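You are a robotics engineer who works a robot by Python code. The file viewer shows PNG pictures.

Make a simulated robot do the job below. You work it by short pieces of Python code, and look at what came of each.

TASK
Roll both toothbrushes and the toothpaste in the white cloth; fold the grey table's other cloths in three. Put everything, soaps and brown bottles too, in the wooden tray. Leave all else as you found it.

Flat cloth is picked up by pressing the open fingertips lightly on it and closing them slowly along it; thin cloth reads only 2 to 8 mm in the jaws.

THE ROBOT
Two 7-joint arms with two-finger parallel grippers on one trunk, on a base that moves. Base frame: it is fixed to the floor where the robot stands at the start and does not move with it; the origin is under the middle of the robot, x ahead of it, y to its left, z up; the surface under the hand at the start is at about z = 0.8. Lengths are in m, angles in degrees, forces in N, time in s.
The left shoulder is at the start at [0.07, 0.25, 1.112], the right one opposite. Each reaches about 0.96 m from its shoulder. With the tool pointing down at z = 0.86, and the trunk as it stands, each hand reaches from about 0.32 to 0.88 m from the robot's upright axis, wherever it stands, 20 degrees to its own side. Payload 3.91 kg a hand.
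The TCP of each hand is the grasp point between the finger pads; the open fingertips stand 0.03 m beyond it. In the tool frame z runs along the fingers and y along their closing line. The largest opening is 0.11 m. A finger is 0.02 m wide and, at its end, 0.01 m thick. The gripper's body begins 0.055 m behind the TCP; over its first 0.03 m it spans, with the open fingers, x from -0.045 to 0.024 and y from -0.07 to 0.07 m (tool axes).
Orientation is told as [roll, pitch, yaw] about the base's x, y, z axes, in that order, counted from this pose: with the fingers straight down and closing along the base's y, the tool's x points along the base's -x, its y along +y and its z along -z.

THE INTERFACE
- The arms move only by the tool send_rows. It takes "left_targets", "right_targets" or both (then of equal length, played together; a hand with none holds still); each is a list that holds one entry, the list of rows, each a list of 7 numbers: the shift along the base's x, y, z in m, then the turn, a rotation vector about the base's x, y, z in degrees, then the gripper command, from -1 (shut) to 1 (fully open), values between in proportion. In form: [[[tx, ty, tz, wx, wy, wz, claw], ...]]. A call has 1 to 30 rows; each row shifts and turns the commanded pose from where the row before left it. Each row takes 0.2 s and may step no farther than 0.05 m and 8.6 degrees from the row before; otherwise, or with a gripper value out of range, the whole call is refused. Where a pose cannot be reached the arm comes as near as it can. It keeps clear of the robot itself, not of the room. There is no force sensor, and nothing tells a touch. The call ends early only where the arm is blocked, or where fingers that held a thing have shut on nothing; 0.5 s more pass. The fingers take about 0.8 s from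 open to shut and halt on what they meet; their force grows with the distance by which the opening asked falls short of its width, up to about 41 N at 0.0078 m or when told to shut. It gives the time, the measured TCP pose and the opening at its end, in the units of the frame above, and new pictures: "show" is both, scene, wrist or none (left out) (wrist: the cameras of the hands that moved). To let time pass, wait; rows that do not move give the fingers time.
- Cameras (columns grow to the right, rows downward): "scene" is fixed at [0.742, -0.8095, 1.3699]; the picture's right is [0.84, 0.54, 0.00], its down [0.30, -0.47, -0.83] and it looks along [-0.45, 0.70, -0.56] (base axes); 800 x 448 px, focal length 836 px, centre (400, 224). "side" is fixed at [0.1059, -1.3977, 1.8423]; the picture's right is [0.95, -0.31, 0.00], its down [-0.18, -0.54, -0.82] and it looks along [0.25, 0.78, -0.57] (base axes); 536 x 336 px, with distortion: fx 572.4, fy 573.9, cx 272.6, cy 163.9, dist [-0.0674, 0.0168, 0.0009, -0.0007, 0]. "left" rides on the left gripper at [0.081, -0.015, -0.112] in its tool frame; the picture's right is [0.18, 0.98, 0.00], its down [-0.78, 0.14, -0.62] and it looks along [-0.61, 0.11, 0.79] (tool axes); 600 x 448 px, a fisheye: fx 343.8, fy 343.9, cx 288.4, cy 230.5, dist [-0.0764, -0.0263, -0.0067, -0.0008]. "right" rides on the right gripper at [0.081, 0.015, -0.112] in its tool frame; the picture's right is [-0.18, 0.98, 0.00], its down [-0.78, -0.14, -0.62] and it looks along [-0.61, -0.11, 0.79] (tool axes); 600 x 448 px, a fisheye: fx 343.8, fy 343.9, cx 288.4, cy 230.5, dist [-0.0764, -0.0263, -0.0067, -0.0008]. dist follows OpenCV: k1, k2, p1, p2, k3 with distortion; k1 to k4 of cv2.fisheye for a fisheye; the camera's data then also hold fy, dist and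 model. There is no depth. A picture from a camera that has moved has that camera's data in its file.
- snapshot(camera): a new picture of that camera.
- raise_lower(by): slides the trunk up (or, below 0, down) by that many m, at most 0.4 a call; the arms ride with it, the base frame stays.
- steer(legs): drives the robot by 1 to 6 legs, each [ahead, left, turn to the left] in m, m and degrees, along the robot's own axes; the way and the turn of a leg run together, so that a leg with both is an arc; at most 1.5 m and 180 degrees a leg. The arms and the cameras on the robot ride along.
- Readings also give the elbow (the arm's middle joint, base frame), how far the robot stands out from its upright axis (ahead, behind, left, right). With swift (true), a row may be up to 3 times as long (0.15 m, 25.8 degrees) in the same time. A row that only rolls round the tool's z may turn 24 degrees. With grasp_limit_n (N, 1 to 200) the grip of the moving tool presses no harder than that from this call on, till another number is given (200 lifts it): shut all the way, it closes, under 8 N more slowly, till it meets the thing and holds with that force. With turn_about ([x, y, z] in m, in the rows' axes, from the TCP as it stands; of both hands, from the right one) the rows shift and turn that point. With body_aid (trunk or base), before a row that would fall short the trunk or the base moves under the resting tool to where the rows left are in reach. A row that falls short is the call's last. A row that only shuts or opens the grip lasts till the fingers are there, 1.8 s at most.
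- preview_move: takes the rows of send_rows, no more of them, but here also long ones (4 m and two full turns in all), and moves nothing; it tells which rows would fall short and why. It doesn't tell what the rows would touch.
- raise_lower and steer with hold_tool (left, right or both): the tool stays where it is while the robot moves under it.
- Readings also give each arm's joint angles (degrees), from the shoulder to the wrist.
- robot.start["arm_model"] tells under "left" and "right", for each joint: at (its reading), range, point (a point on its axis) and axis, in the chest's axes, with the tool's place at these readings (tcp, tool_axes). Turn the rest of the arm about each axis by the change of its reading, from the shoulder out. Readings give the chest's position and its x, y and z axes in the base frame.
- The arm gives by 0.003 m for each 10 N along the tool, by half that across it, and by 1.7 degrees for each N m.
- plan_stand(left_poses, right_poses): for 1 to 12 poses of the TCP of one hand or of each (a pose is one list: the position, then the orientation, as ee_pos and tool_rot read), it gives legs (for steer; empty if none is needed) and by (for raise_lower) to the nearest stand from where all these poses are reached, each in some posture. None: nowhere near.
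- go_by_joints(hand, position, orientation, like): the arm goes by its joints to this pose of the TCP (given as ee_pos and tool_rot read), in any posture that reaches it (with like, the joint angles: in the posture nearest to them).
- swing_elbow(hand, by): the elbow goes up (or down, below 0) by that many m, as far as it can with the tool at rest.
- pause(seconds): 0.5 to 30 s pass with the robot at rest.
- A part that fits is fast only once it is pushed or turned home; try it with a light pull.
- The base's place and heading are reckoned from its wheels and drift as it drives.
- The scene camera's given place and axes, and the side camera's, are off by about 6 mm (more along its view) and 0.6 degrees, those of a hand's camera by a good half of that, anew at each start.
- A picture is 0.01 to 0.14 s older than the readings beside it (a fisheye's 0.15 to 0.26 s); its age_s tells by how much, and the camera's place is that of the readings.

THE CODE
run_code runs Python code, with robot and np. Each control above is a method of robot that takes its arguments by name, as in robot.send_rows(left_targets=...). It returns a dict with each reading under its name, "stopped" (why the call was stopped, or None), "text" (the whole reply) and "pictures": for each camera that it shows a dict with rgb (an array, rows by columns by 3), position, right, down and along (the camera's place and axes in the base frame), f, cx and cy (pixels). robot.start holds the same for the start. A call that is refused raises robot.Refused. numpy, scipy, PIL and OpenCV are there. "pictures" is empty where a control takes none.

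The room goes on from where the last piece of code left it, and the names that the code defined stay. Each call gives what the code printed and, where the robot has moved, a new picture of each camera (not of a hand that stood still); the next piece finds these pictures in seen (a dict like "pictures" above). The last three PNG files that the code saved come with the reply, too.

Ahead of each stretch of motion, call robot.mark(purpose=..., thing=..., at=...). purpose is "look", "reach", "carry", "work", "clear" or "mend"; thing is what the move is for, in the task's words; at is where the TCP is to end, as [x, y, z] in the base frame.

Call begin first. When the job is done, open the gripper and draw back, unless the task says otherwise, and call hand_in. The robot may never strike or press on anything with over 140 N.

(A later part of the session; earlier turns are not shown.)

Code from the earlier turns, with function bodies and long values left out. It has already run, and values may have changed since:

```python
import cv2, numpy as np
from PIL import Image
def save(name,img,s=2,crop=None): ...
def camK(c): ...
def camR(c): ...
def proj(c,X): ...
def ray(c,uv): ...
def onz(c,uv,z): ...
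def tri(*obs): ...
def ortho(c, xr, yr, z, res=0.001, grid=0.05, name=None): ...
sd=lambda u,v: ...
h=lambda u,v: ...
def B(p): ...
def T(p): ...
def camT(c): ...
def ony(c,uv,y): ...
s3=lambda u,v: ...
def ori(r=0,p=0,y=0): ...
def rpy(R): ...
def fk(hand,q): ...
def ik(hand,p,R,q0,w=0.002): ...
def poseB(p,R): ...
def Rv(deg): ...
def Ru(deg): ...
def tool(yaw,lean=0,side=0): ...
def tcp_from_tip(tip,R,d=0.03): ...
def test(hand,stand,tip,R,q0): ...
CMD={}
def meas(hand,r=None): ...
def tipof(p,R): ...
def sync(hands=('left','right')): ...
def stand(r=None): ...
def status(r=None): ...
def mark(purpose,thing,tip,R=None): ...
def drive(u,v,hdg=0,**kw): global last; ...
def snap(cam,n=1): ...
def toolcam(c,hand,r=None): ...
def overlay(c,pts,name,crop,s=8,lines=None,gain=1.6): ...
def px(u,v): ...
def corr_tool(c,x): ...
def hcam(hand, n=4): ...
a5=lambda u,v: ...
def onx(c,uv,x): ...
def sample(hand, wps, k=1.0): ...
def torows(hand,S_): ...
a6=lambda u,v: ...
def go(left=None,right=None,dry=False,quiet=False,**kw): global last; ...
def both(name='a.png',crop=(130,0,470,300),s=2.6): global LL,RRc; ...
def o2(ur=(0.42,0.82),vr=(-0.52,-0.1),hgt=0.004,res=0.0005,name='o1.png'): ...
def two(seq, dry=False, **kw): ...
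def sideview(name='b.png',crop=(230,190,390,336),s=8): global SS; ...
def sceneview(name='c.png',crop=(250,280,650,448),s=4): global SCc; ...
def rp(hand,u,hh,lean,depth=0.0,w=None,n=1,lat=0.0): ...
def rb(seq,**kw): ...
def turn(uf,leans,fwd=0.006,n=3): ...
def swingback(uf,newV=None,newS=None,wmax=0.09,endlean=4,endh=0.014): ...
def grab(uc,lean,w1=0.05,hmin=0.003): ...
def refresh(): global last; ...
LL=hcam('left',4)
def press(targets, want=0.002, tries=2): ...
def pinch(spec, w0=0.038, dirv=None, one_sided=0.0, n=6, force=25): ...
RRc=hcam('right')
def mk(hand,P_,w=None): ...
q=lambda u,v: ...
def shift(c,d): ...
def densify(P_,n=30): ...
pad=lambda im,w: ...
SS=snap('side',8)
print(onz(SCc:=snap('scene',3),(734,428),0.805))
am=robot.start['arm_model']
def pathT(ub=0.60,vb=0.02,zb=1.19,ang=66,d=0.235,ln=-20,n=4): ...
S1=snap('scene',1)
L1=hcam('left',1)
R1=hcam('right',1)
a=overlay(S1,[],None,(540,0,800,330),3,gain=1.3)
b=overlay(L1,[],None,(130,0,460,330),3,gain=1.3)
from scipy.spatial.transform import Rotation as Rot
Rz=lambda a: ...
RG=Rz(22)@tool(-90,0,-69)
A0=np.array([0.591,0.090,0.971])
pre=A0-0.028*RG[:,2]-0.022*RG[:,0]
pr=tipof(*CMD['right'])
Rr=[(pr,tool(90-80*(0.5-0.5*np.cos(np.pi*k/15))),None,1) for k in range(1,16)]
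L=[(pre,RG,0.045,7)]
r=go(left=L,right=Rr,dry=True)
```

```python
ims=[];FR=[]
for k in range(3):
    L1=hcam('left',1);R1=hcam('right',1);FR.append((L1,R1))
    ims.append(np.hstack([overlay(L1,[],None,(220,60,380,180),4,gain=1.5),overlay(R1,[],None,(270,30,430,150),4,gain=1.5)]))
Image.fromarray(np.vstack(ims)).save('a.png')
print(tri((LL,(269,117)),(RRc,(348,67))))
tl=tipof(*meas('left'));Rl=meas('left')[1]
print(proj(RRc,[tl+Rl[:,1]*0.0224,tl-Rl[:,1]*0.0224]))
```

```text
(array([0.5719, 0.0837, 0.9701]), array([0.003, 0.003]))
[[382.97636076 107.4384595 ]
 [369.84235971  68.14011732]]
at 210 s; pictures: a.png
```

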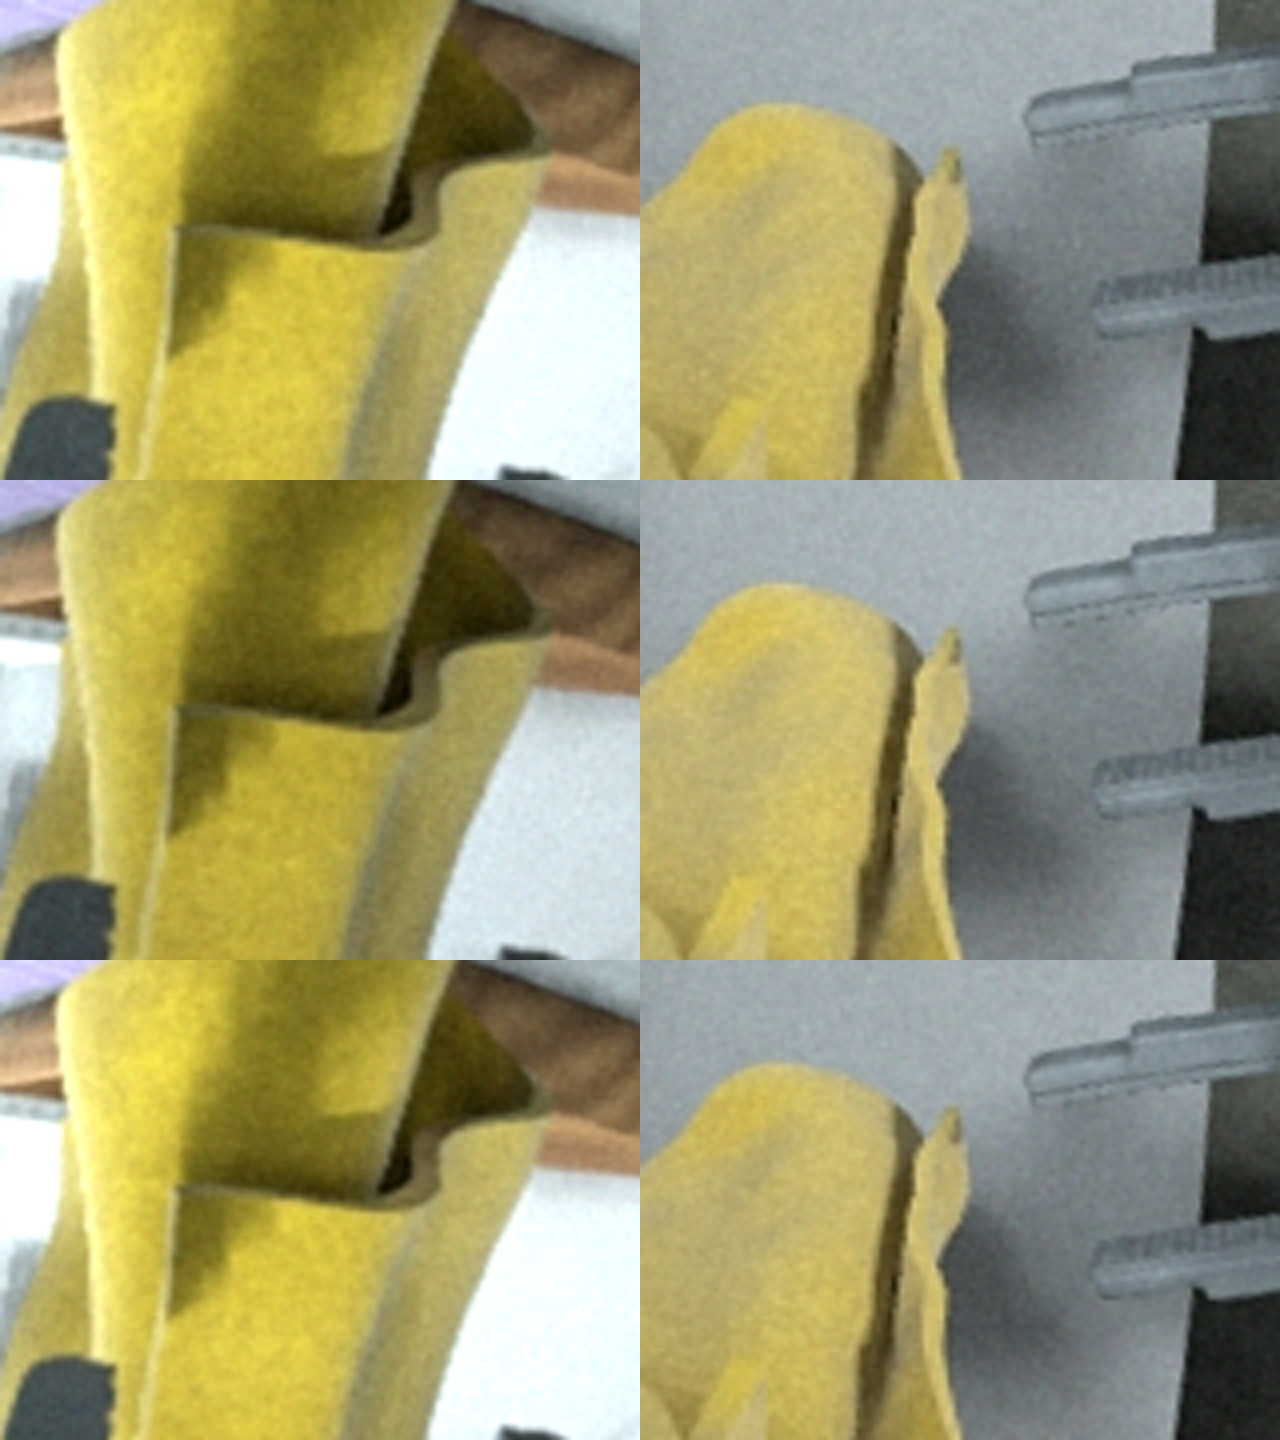

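```python
LL=hcam('left',6);RRc=hcam('right',6);SS=snap('side',8);SCc=snap('scene',4)
Aa,res=tri((LL,(264,117)),(RRc,(348,67)));print(Aa,res)
def epi(c1,uv,ds): 
    d=ray(c1,uv);return np.array([c1['position']+d*s for s in ds])
ds=np.arange(0.12,0.21,0.01)
for uv in [(264,117),(261,150),(255,185),(318,121),(330,103),(356,97)]:
    P=epi(LL,uv,ds);print(uv);print(np.c_[ds,P,proj(RRc,P)].round(3))
overlay(RRc,[],'b.png',(290,40,390,200),8,gain=1.4)
overlay(LL,[],'a.png',(210,60,380,280),5,gain=1.4)
```

```text
[0.5707 0.0831 0.9707] [0.0018 0.0018]
(264, 117)
[[1.20000e-01 5.51000e-01 1.38000e-01 9.73000e-01 3.99028e+02 5.74900e+01]
 [1.30000e-01 5.55000e-01 1.29000e-01 9.73000e-01 3.90698e+02 5.93690e+01]
 [1.40000e-01 5.59000e-01 1.19000e-01 9.72000e-01 3.82245e+02 6.13690e+01]
 [1.50000e-01 5.62000e-01 1.10000e-01 9.72000e-01 3.73684e+02 6.34880e+01]
 [1.60000e-01 5.66000e-01 1.01000e-01 9.72000e-01 3.65030e+02 6.57240e+01]
 [1.70000e-01 5.69000e-01 9.10000e-02 9.71000e-01 3.56300e+02 6.80720e+01]
 [1.80000e-01 5.73000e-01 8.20000e-02 9.71000e-01 3.47509e+02 7.05300e+01]
 [1.90000e-01 5.77000e-01 7.30000e-02 9.71000e-01 3.38676e+02 7.30920e+01]
 [2.00000e-01 5.80000e-01 6.30000e-02 9.70000e-01 3.29816e+02 7.57540e+01]]
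(261, 150)
[[1.20000e-01 5.52000e-01 1.38000e-01 9.85000e-01 4.02763e+02 5.99460e+01]
 [1.30000e-01 5.56000e-01 1.29000e-01 9.85000e-01 3.94523e+02 6.20740e+01]
 [1.40000e-01 5.59000e-01 1.20000e-01 9.86000e-01 3.86112e+02 6.43370e+01]
 [1.50000e-01 5.63000e-01 1.11000e-01 9.87000e-01 3.77541e+02 6.67360e+01]
 [1.60000e-01 5.67000e-01 1.01000e-01 9.87000e-01 3.68824e+02 6.92680e+01]
 [1.70000e-01 5.70000e-01 9.20000e-02 9.88000e-01 3.59976e+02 7.19320e+01]
 [1.80000e-01 5.74000e-01 8.30000e-02 9.89000e-01 3.51015e+02 7.47240e+01]
 [1.90000e-01 5.78000e-01 7.30000e-02 9.89000e-01 3.41955e+02 7.76410e+01]
 [2.00000e-01 5.81000e-01 6.40000e-02 9.90000e-01 3.32816e+02 8.06780e+01]]
(255, 185)
[[1.20000e-01 5.51000e-01 1.40000e-01 9.97000e-01 4.07707e+02 6.15320e+01]
 [1.30000e-01 5.55000e-01 1.31000e-01 9.99000e-01 3.99677e+02 6.38310e+01]
 [1.40000e-01 5.59000e-01 1.21000e-01 1.00000e+00 3.91421e+02 6.62820e+01]
 [1.50000e-01 5.62000e-01 1.12000e-01 1.00200e+00 3.82948e+02 6.88850e+01]
 [1.60000e-01 5.66000e-01 1.03000e-01 1.00400e+00 3.74269e+02 7.16430e+01]
 [1.70000e-01 5.69000e-01 9.40000e-02 1.00600e+00 3.65395e+02 7.45550e+01]
 [1.80000e-01 5.73000e-01 8.50000e-02 1.00700e+00 3.56340e+02 7.76210e+01]
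 [1.90000e-01 5.77000e-01 7.50000e-02 1.00900e+00 3.47118e+02 8.08380e+01]
 [2.00000e-01 5.80000e-01 6.60000e-02 1.01100e+00 3.37748e+02 8.42050e+01]]
(318, 121)
[[1.20000e-01 5.68000e-01 1.46000e-01 9.71000e-01 4.04441e+02 7.19900e+01]
 [1.30000e-01 5.73000e-01 1.37000e-01 9.71000e-01 3.96735e+02 7.50900e+01]
 [1.40000e-01 5.78000e-01 1.29000e-01 9.70000e-01 3.88938e+02 7.82970e+01]
 [1.50000e-01 5.83000e-01 1.20000e-01 9.70000e-01 3.81061e+02 8.16050e+01]
 [1.60000e-01 5.88000e-01 1.11000e-01 9.69000e-01 3.73121e+02 8.50090e+01]
 [1.70000e-01 5.93000e-01 1.03000e-01 9.69000e-01 3.65132e+02 8.85000e+01]
 [1.80000e-01 5.98000e-01 9.40000e-02 9.68000e-01 3.57109e+02 9.20730e+01]
 [1.90000e-01 6.03000e-01 8.50000e-02 9.68000e-01 3.49068e+02 9.57200e+01]
 [2.00000e-01 6.08000e-01 7.70000e-02 9.68000e-01 3.41023e+02 9.94340e+01]]
(330, 103)
[[1.20000e-01 5.70000e-01 1.48000e-01 9.64000e-01 4.03965e+02 7.27910e+01]
 [1.30000e-01 5.76000e-01 1.40000e-01 9.63000e-01 3.96379e+02 7.59010e+01]
 [1.40000e-01 5.81000e-01 1.31000e-01 9.62000e-01 3.88730e+02 7.91030e+01]
 [1.50000e-01 5.86000e-01 1.23000e-01 9.61000e-01 3.81031e+02 8.23920e+01]
 [1.60000e-01 5.91000e-01 1.14000e-01 9.60000e-01 3.73298e+02 8.57590e+01]
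 [1.70000e-01 5.96000e-01 1.06000e-01 9.59000e-01 3.65544e+02 8.91990e+01]
 [1.80000e-01 6.02000e-01 9.70000e-02 9.58000e-01 3.57784e+02 9.27030e+01]
 [1.90000e-01 6.07000e-01 8.90000e-02 9.57000e-01 3.50031e+02 9.62650e+01]
 [2.00000e-01 6.12000e-01 8.00000e-02 9.56000e-01 3.42299e+02 9.98770e+01]]
(356, 97)
[[1.20000e-01 5.77000e-01 1.53000e-01 9.60000e-01 4.06557e+02 7.80490e+01]
 [1.30000e-01 5.83000e-01 1.45000e-01 9.59000e-01 3.99319e+02 8.15380e+01]
 [1.40000e-01 5.89000e-01 1.37000e-01 9.57000e-01 3.92039e+02 8.51040e+01]
 [1.50000e-01 5.95000e-01 1.29000e-01 9.56000e-01 3.84731e+02 8.87370e+01]
 [1.60000e-01 6.00000e-01 1.21000e-01 9.55000e-01 3.77406e+02 9.24320e+01]
 [1.70000e-01 6.06000e-01 1.13000e-01 9.53000e-01 3.70080e+02 9.61800e+01]
 [1.80000e-01 6.12000e-01 1.05000e-01 9.52000e-01 3.62764e+02 9.99730e+01]
 [1.90000e-01 6.18000e-01 9.70000e-02 9.50000e-01 3.55472e+02 1.03804e+02]
 [2.00000e-01 6.23000e-01 8.90000e-02 9.49000e-01 3.48214e+02 1.07664e+02]]
at 210 s; pictures: b.png, a.png
```

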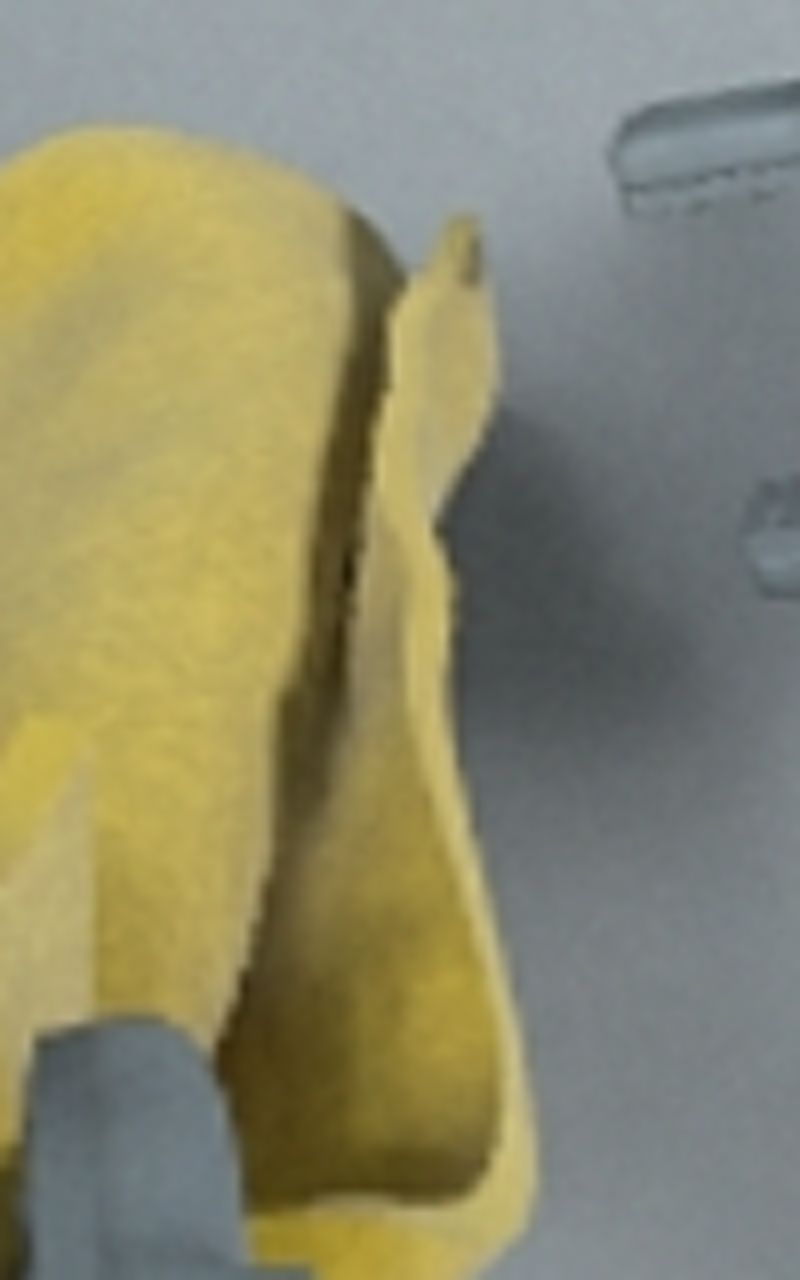

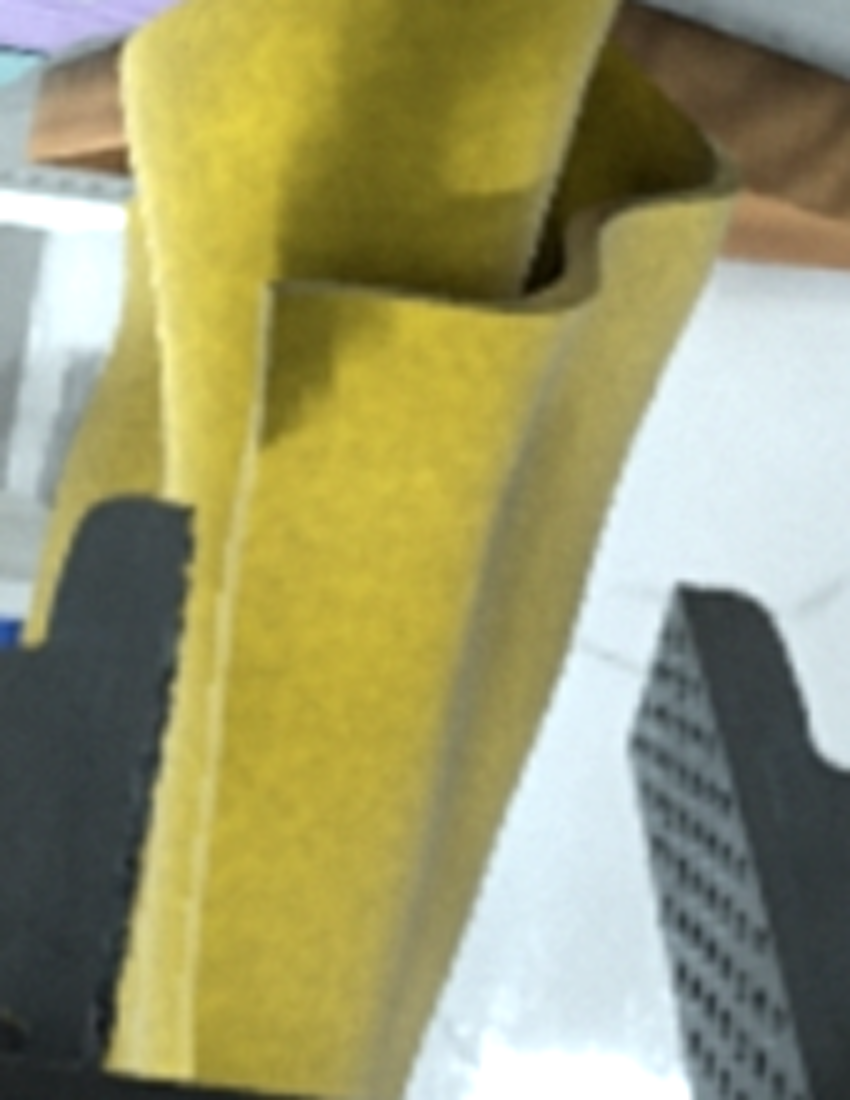

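```python
print(am['right']['range'])
RG=Rz(20)@tool(-90,0,-84)
print(RG.round(2))
A0=np.array([0.637,0.066,0.971]); pre=A0-0.022*RG[:,2]-0.021*RG[:,0]
print(pre)
pr=tipof(*CMD['right'])
Rr=[(pr,tool(10-62*(0.5-0.5*np.cos(np.pi*k/13))),None,1) for k in range(1,14)]
L=[((0.605,0.108,0.998),Rz(21)@tool(-90,0,-77),0.036,6),(pre,RG,0.028,7)]
r=go(left=L,right=Rr,dry=True)
if 'every row' in r['text']:
    mark('mend','yellow cloth',pre,RG)
    go(left=L,right=Rr)
    last=robot.pause(seconds=1.0)
    both('a.png',crop=(190,30,420,250),s=4)
    sceneview('c.png',crop=(500,0,800,448),s=2.5)
```

```text
[[-66.0, 170.0], [-23.0, 147.0], [-147.0, 147.0], [2.0, 144.0], [-164.0, 164.0], [-115.0, 115.0], [-172.0, 172.0]]
[[-0.04  0.94  0.34]
 [ 0.1   0.34 -0.93]
 [-0.99 -0.   -0.1 ]]
[0.63026754 0.08449727 0.99418459]
13 rows: every row is in reach
t 212.5 stopped None stand [ 0.09   0.035 -0.172] chest z 1.1109
 left tip [0.63   0.0846 0.9942] rpy [ -0.8 -83.8 -69.2] w 0.0286 q [ 61  57 -71 123 109 -12 -36] elb [0.37 0.61 1.  ] meas-cmd [-0.0002  0.0001  0.0001] 0.2
 right tip [0.5893 0.0204 1.1901] rpy [  0.1   0.1 -52. ] w 0.0042 q [ 141   16 -112   91  139  -88  116] elb [ 0.41 -0.31  1.41] meas-cmd [-0.0007  0.0004  0.0001] 0.1
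at 214 s; pictures: scene, right, left, side, a.png, c.png
```

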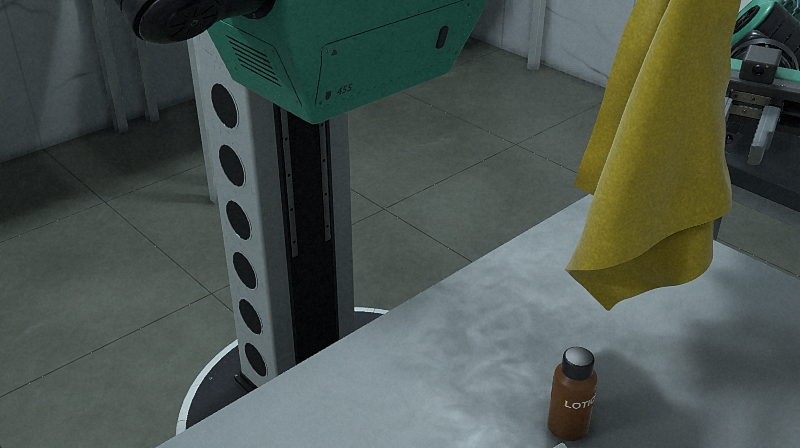

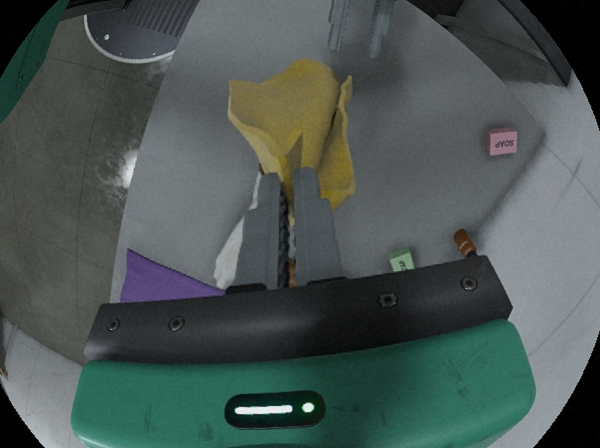

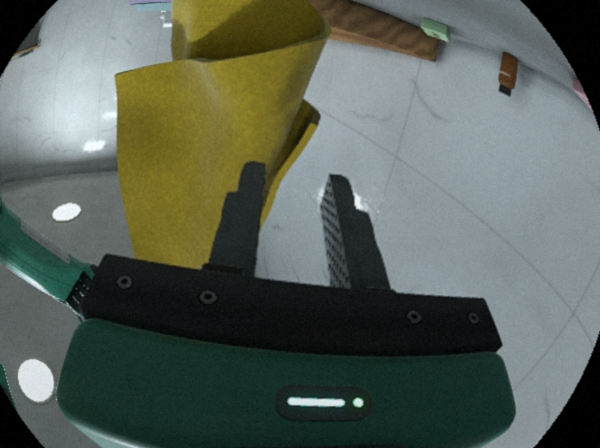

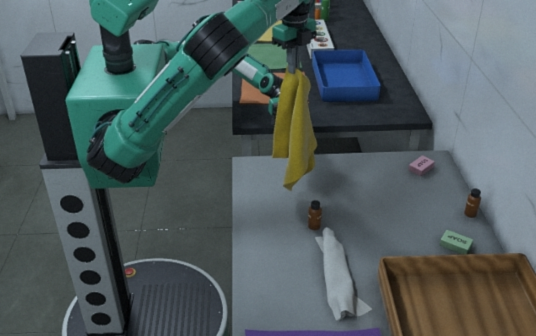

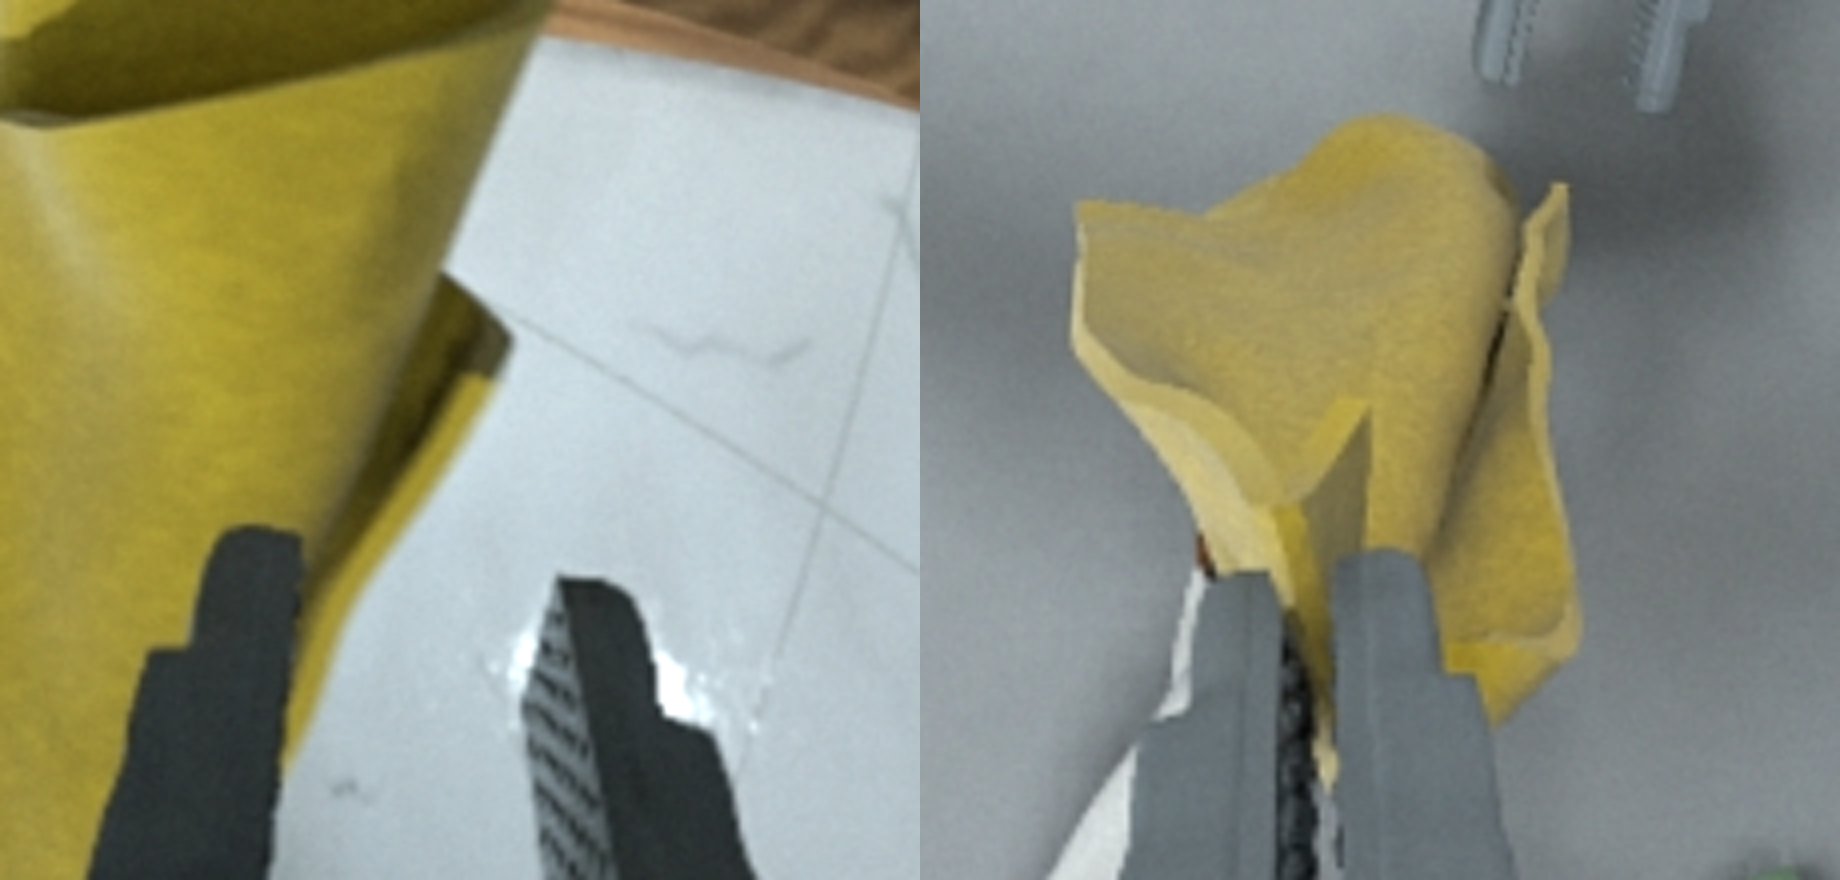

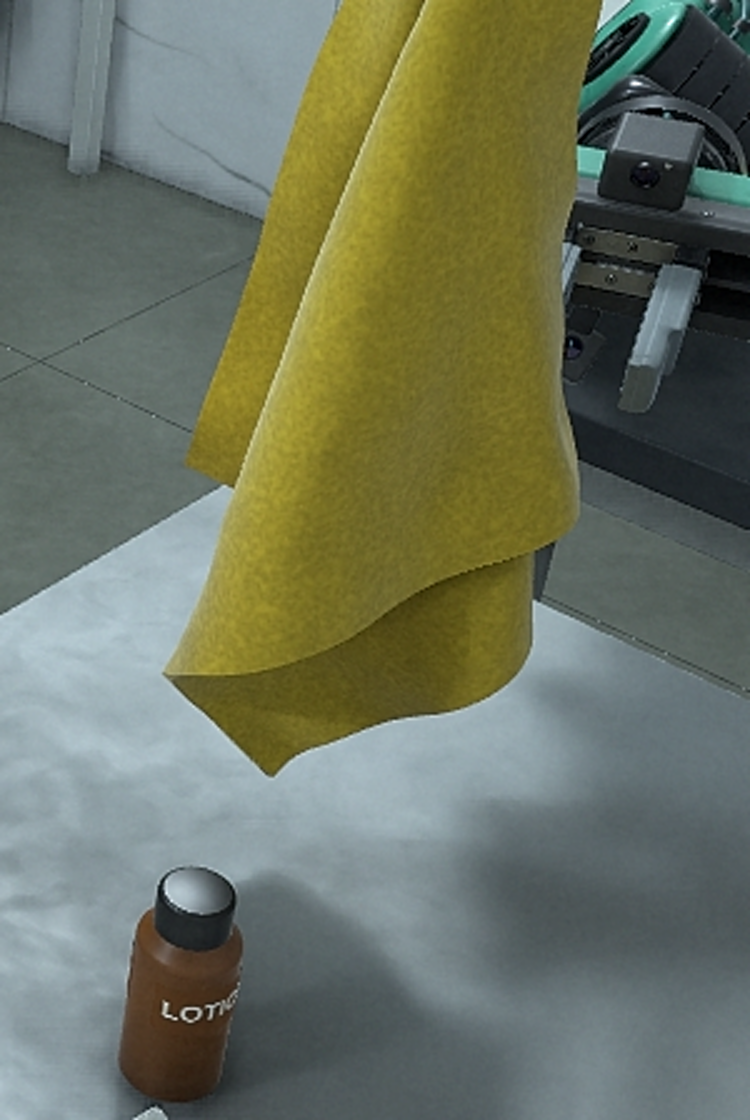

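```python
LL=hcam('left',6);RRc=hcam('right',6)
tl=tipof(*meas('left'));Rl=meas('left')[1]
Aa,res=tri((LL,(311,124)),(RRc,(350,76)));print(Aa,res,((Aa-tl)@Rl).round(4))
pts=[tl+Rl@np.array([x,y,z]) for x in (0.0,) for z in (0.02,0.04,0.06) for y in (-0.02,-0.01,0,0.01)]
a=overlay(LL,pts,None,(230,20,380,230),5,gain=1.5);b=overlay(RRc,pts,None,(270,0,420,210),5,gain=1.3)
Image.fromarray(np.hstack([a,b])).save('a.png')
print(proj(RRc,[tl+Rl[:,1]*0.0143,tl-Rl[:,1]*0.0143]))
```

```text
[0.6428 0.0614 0.9689] [0.0015 0.0015] [0.0226 0.0041 0.029 ]
[[370.43748085  59.65037657]
 [342.56560675  53.72579487]]
at 214 s; pictures: a.png
```

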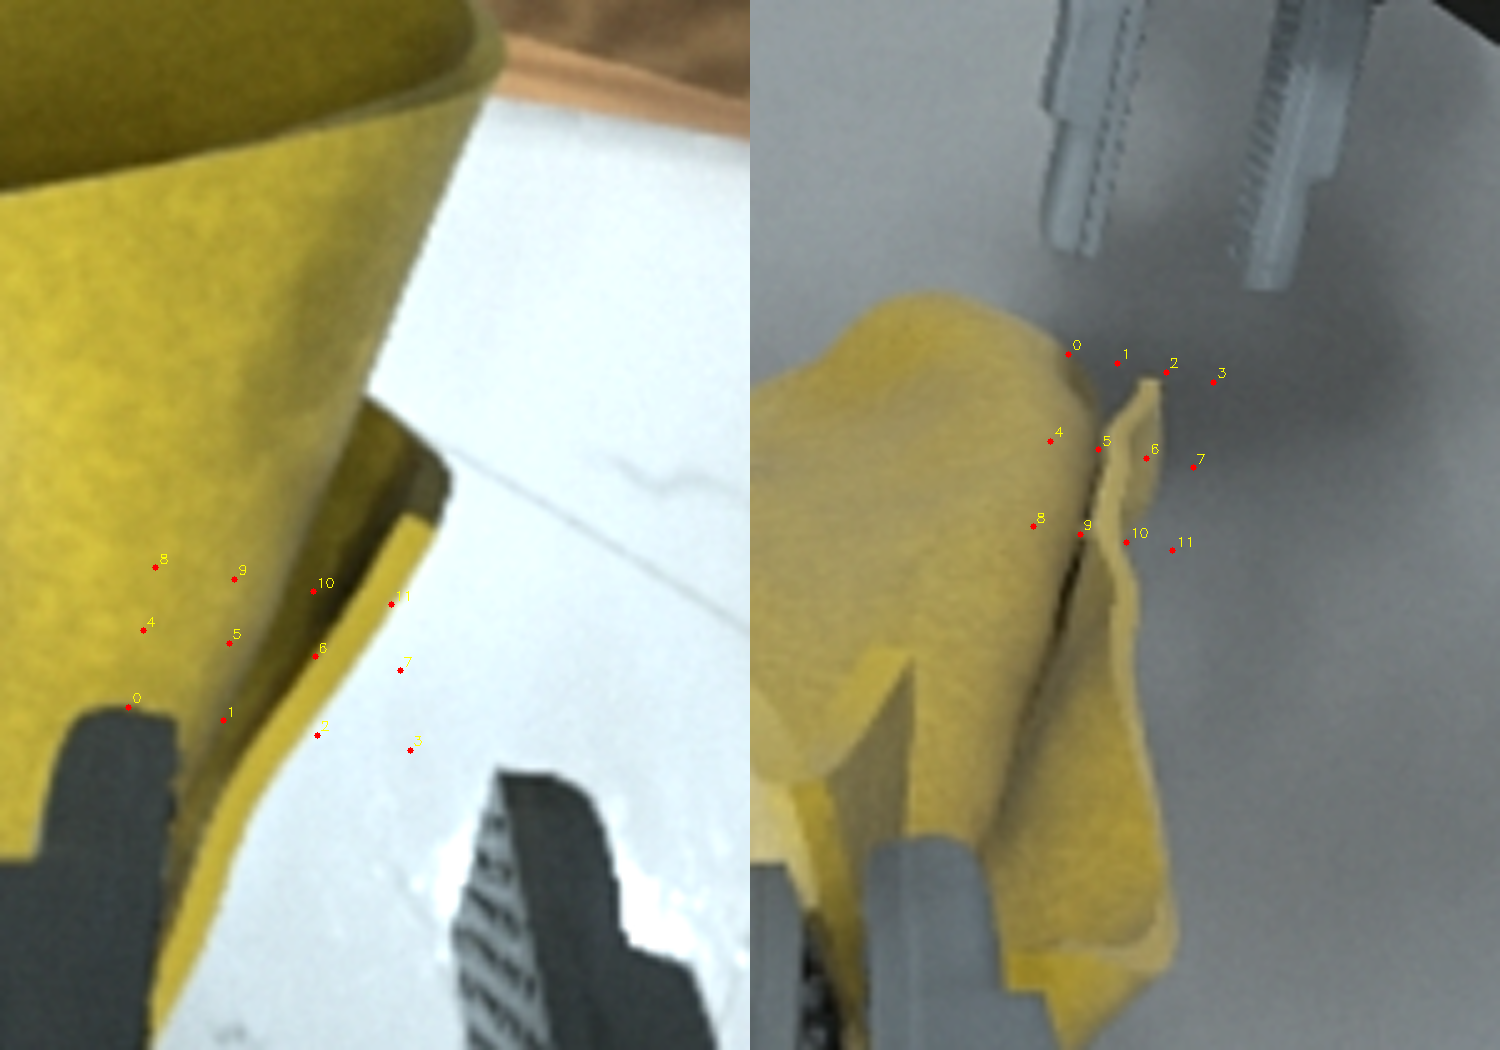

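```python
t0=tipof(*CMD['left']);RG=CMD['left'][1]
f=lambda x,y,z:t0+RG@np.array([x,y,z])
mark('mend','yellow cloth',f(0.003,0.011,0.062),RG)
go(left=[(f(0.003,0.004,0.028),None,None,2),(f(0.003,0.005,0.044),None,None,2),(f(0.003,0.011,0.062),None,None,3)])
both('a.png',crop=(190,30,420,250),s=4)
```

```text
t 216.0 stopped None stand [ 0.09   0.035 -0.172] chest z 1.111
 left tip [0.6614 0.0305 0.9854] rpy [ -0.7 -83.9 -69.4] w 0.0286 q [ 72  48 -84 117  99  -5 -23] elb [0.43 0.57 1.03] meas-cmd [-0.0001 -0.0001  0.0007] 0.1
 right tip [0.5893 0.02   1.1902] rpy [  0.1   0.1 -51.9] w 0.0042 q [ 141   16 -112   91  139  -88  116] elb [ 0.41 -0.31  1.41] meas-cmd [-0.0007 -0.0001  0.0002] 0.2
at 217 s; pictures: scene, left, side, a.png
```

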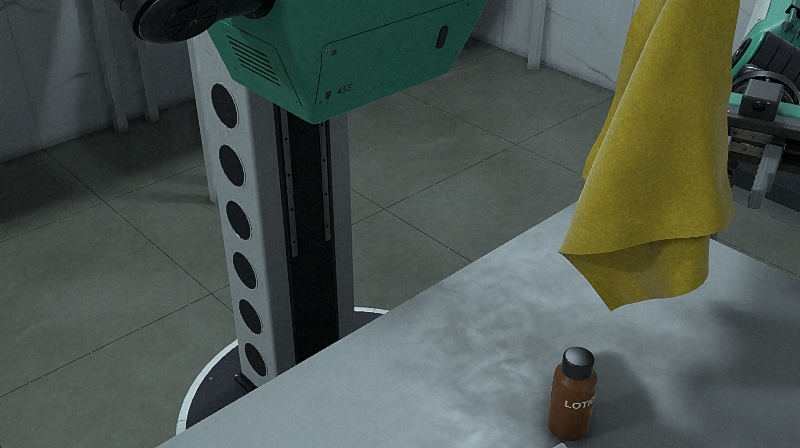

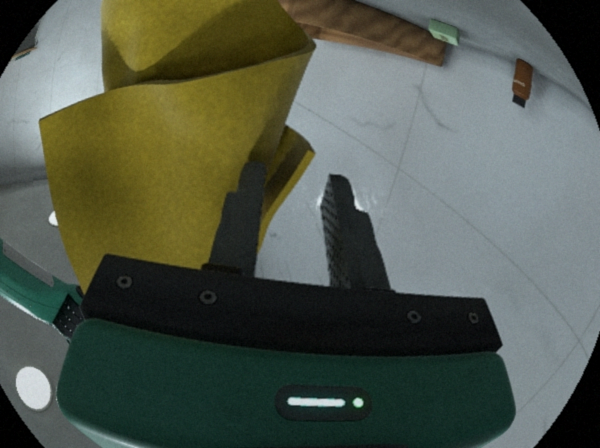

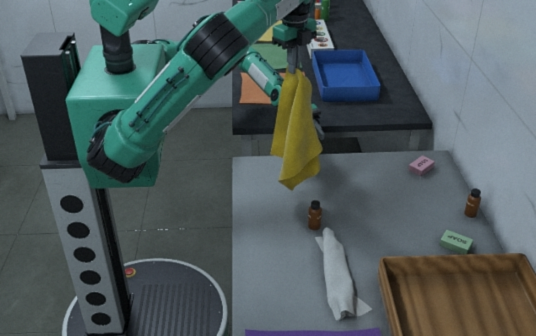

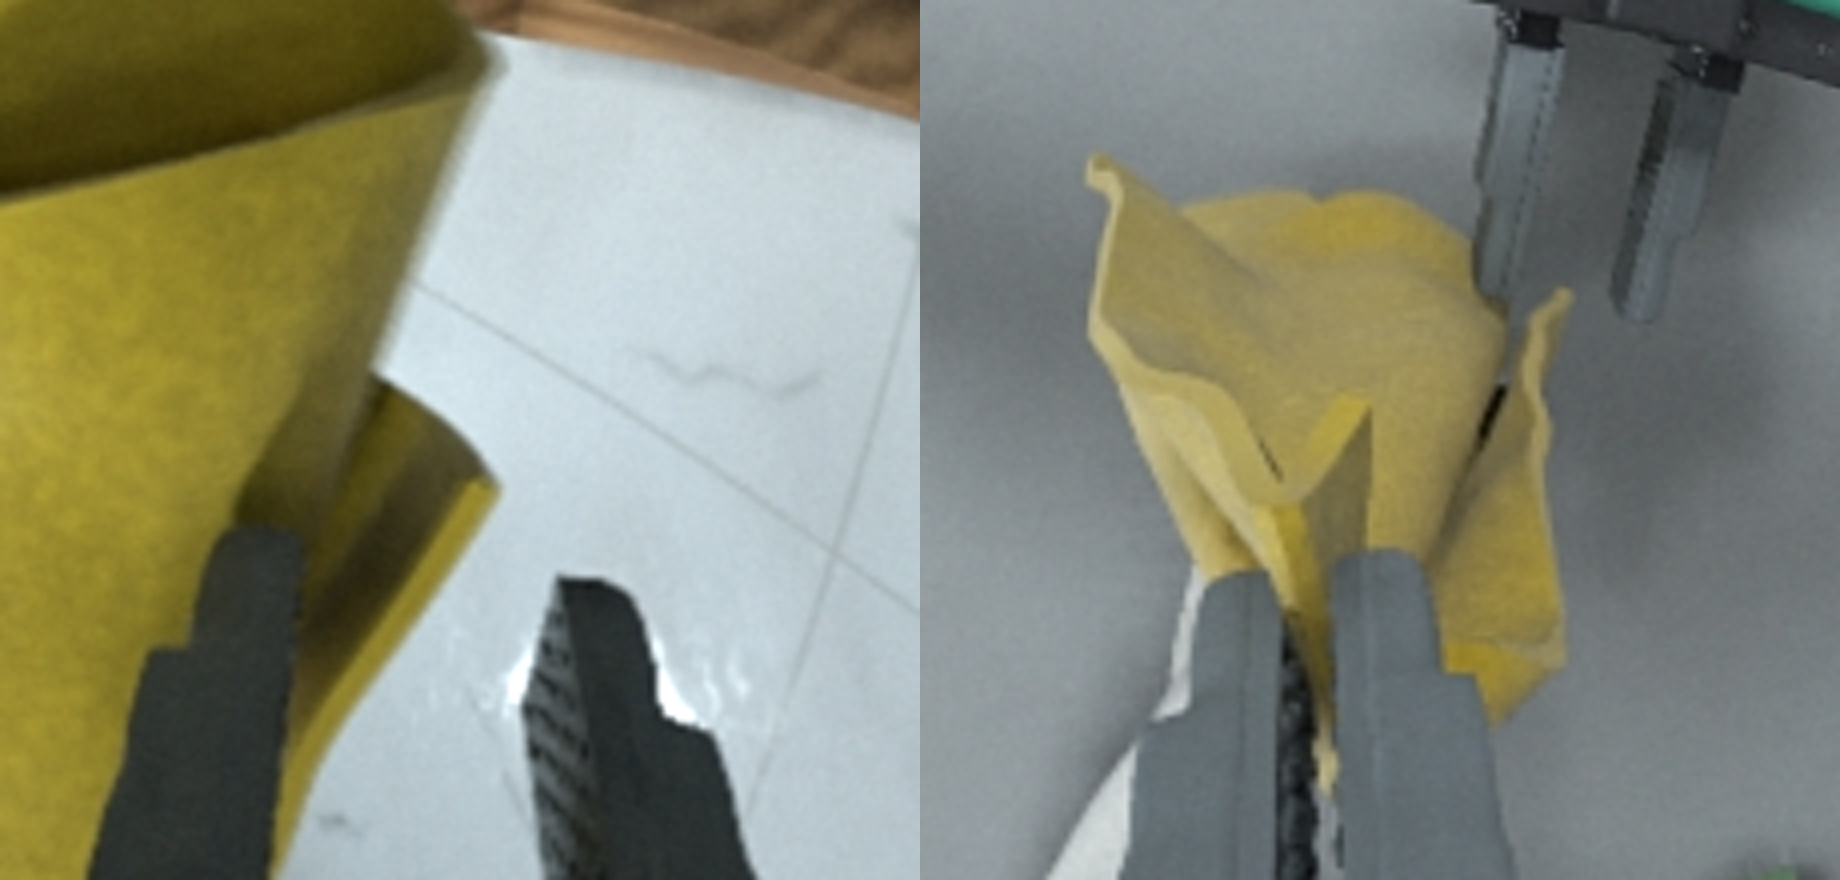

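```python
Ry=lambda a: Rot.from_euler('y',a,degrees=True).as_matrix()
pr=tipof(*CMD['right']);Rr0=CMD['right'][1]
for a in (20,30,40):
    Rr=[(pr,Rr0@Ry(a*(0.5-0.5*np.cos(np.pi*k/9))),None,1) for k in range(1,10)]
    r=go(left=[(f(0.003,0.008,0.02),None,None,5)],right=Rr,dry=True)
```

```text
9 rows: every row is in reach
9 rows: every row is in reach
9 rows: every row is in reach
at 217 s; pictures: scene, side
```

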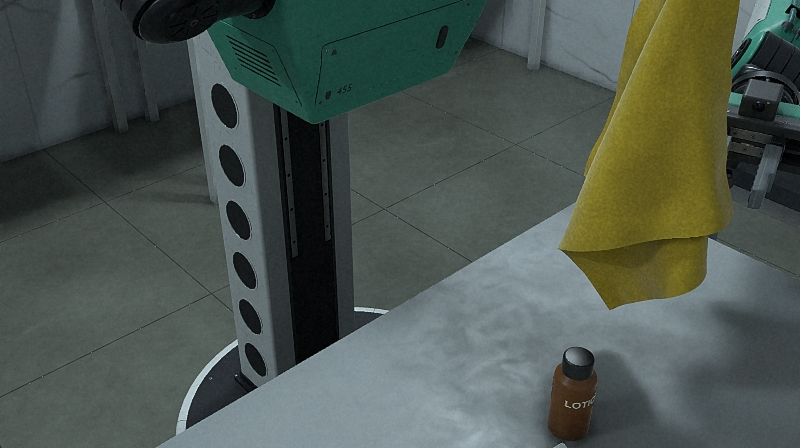

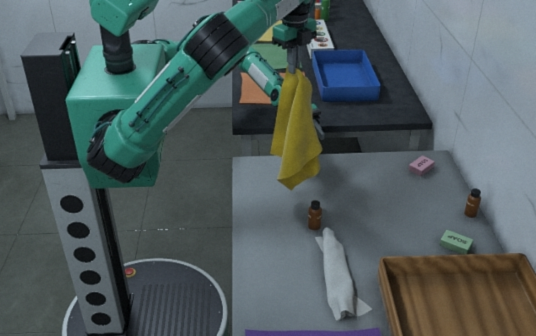

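```python
a=30
Rr=[(pr,Rr0@Ry(a*(0.5-0.5*np.cos(np.pi*k/9))),None,1) for k in range(1,10)]
mark('mend','yellow cloth',f(0.012,0.012,0.012),RG)
go(left=[(f(0.012,0.012,0.012),None,None,6)],right=Rr)
last=robot.pause(seconds=0.5)
both('a.png',crop=(130,0,470,330),s=2.8)
sceneview('c.png',crop=(500,0,800,448),s=2.5)
sideview('b.png',crop=(240,20,400,230),s=5)
```

```text
t 219.5 stopped None stand [ 0.09   0.035 -0.172] chest z 1.1118
 left tip [0.6444 0.0784 0.9812] rpy [ -0.6 -83.8 -69.4] w 0.0286 q [ 58  54 -69 120 110 -13 -39] elb [0.37 0.6  0.99] meas-cmd [-0.0008 -0.0002  0.0003] 0.2
 right tip [0.5898 0.0203 1.1907] rpy [ -0.1  29.9 -52.3] w 0.0042 q [123  27 -96  88 146 -87 116] elb [ 0.47 -0.38  1.31] meas-cmd [-0.0002  0.0003  0.0007] 0.3
at 223 s; pictures: scene, right, left, side, a.png, c.png, b.png
```

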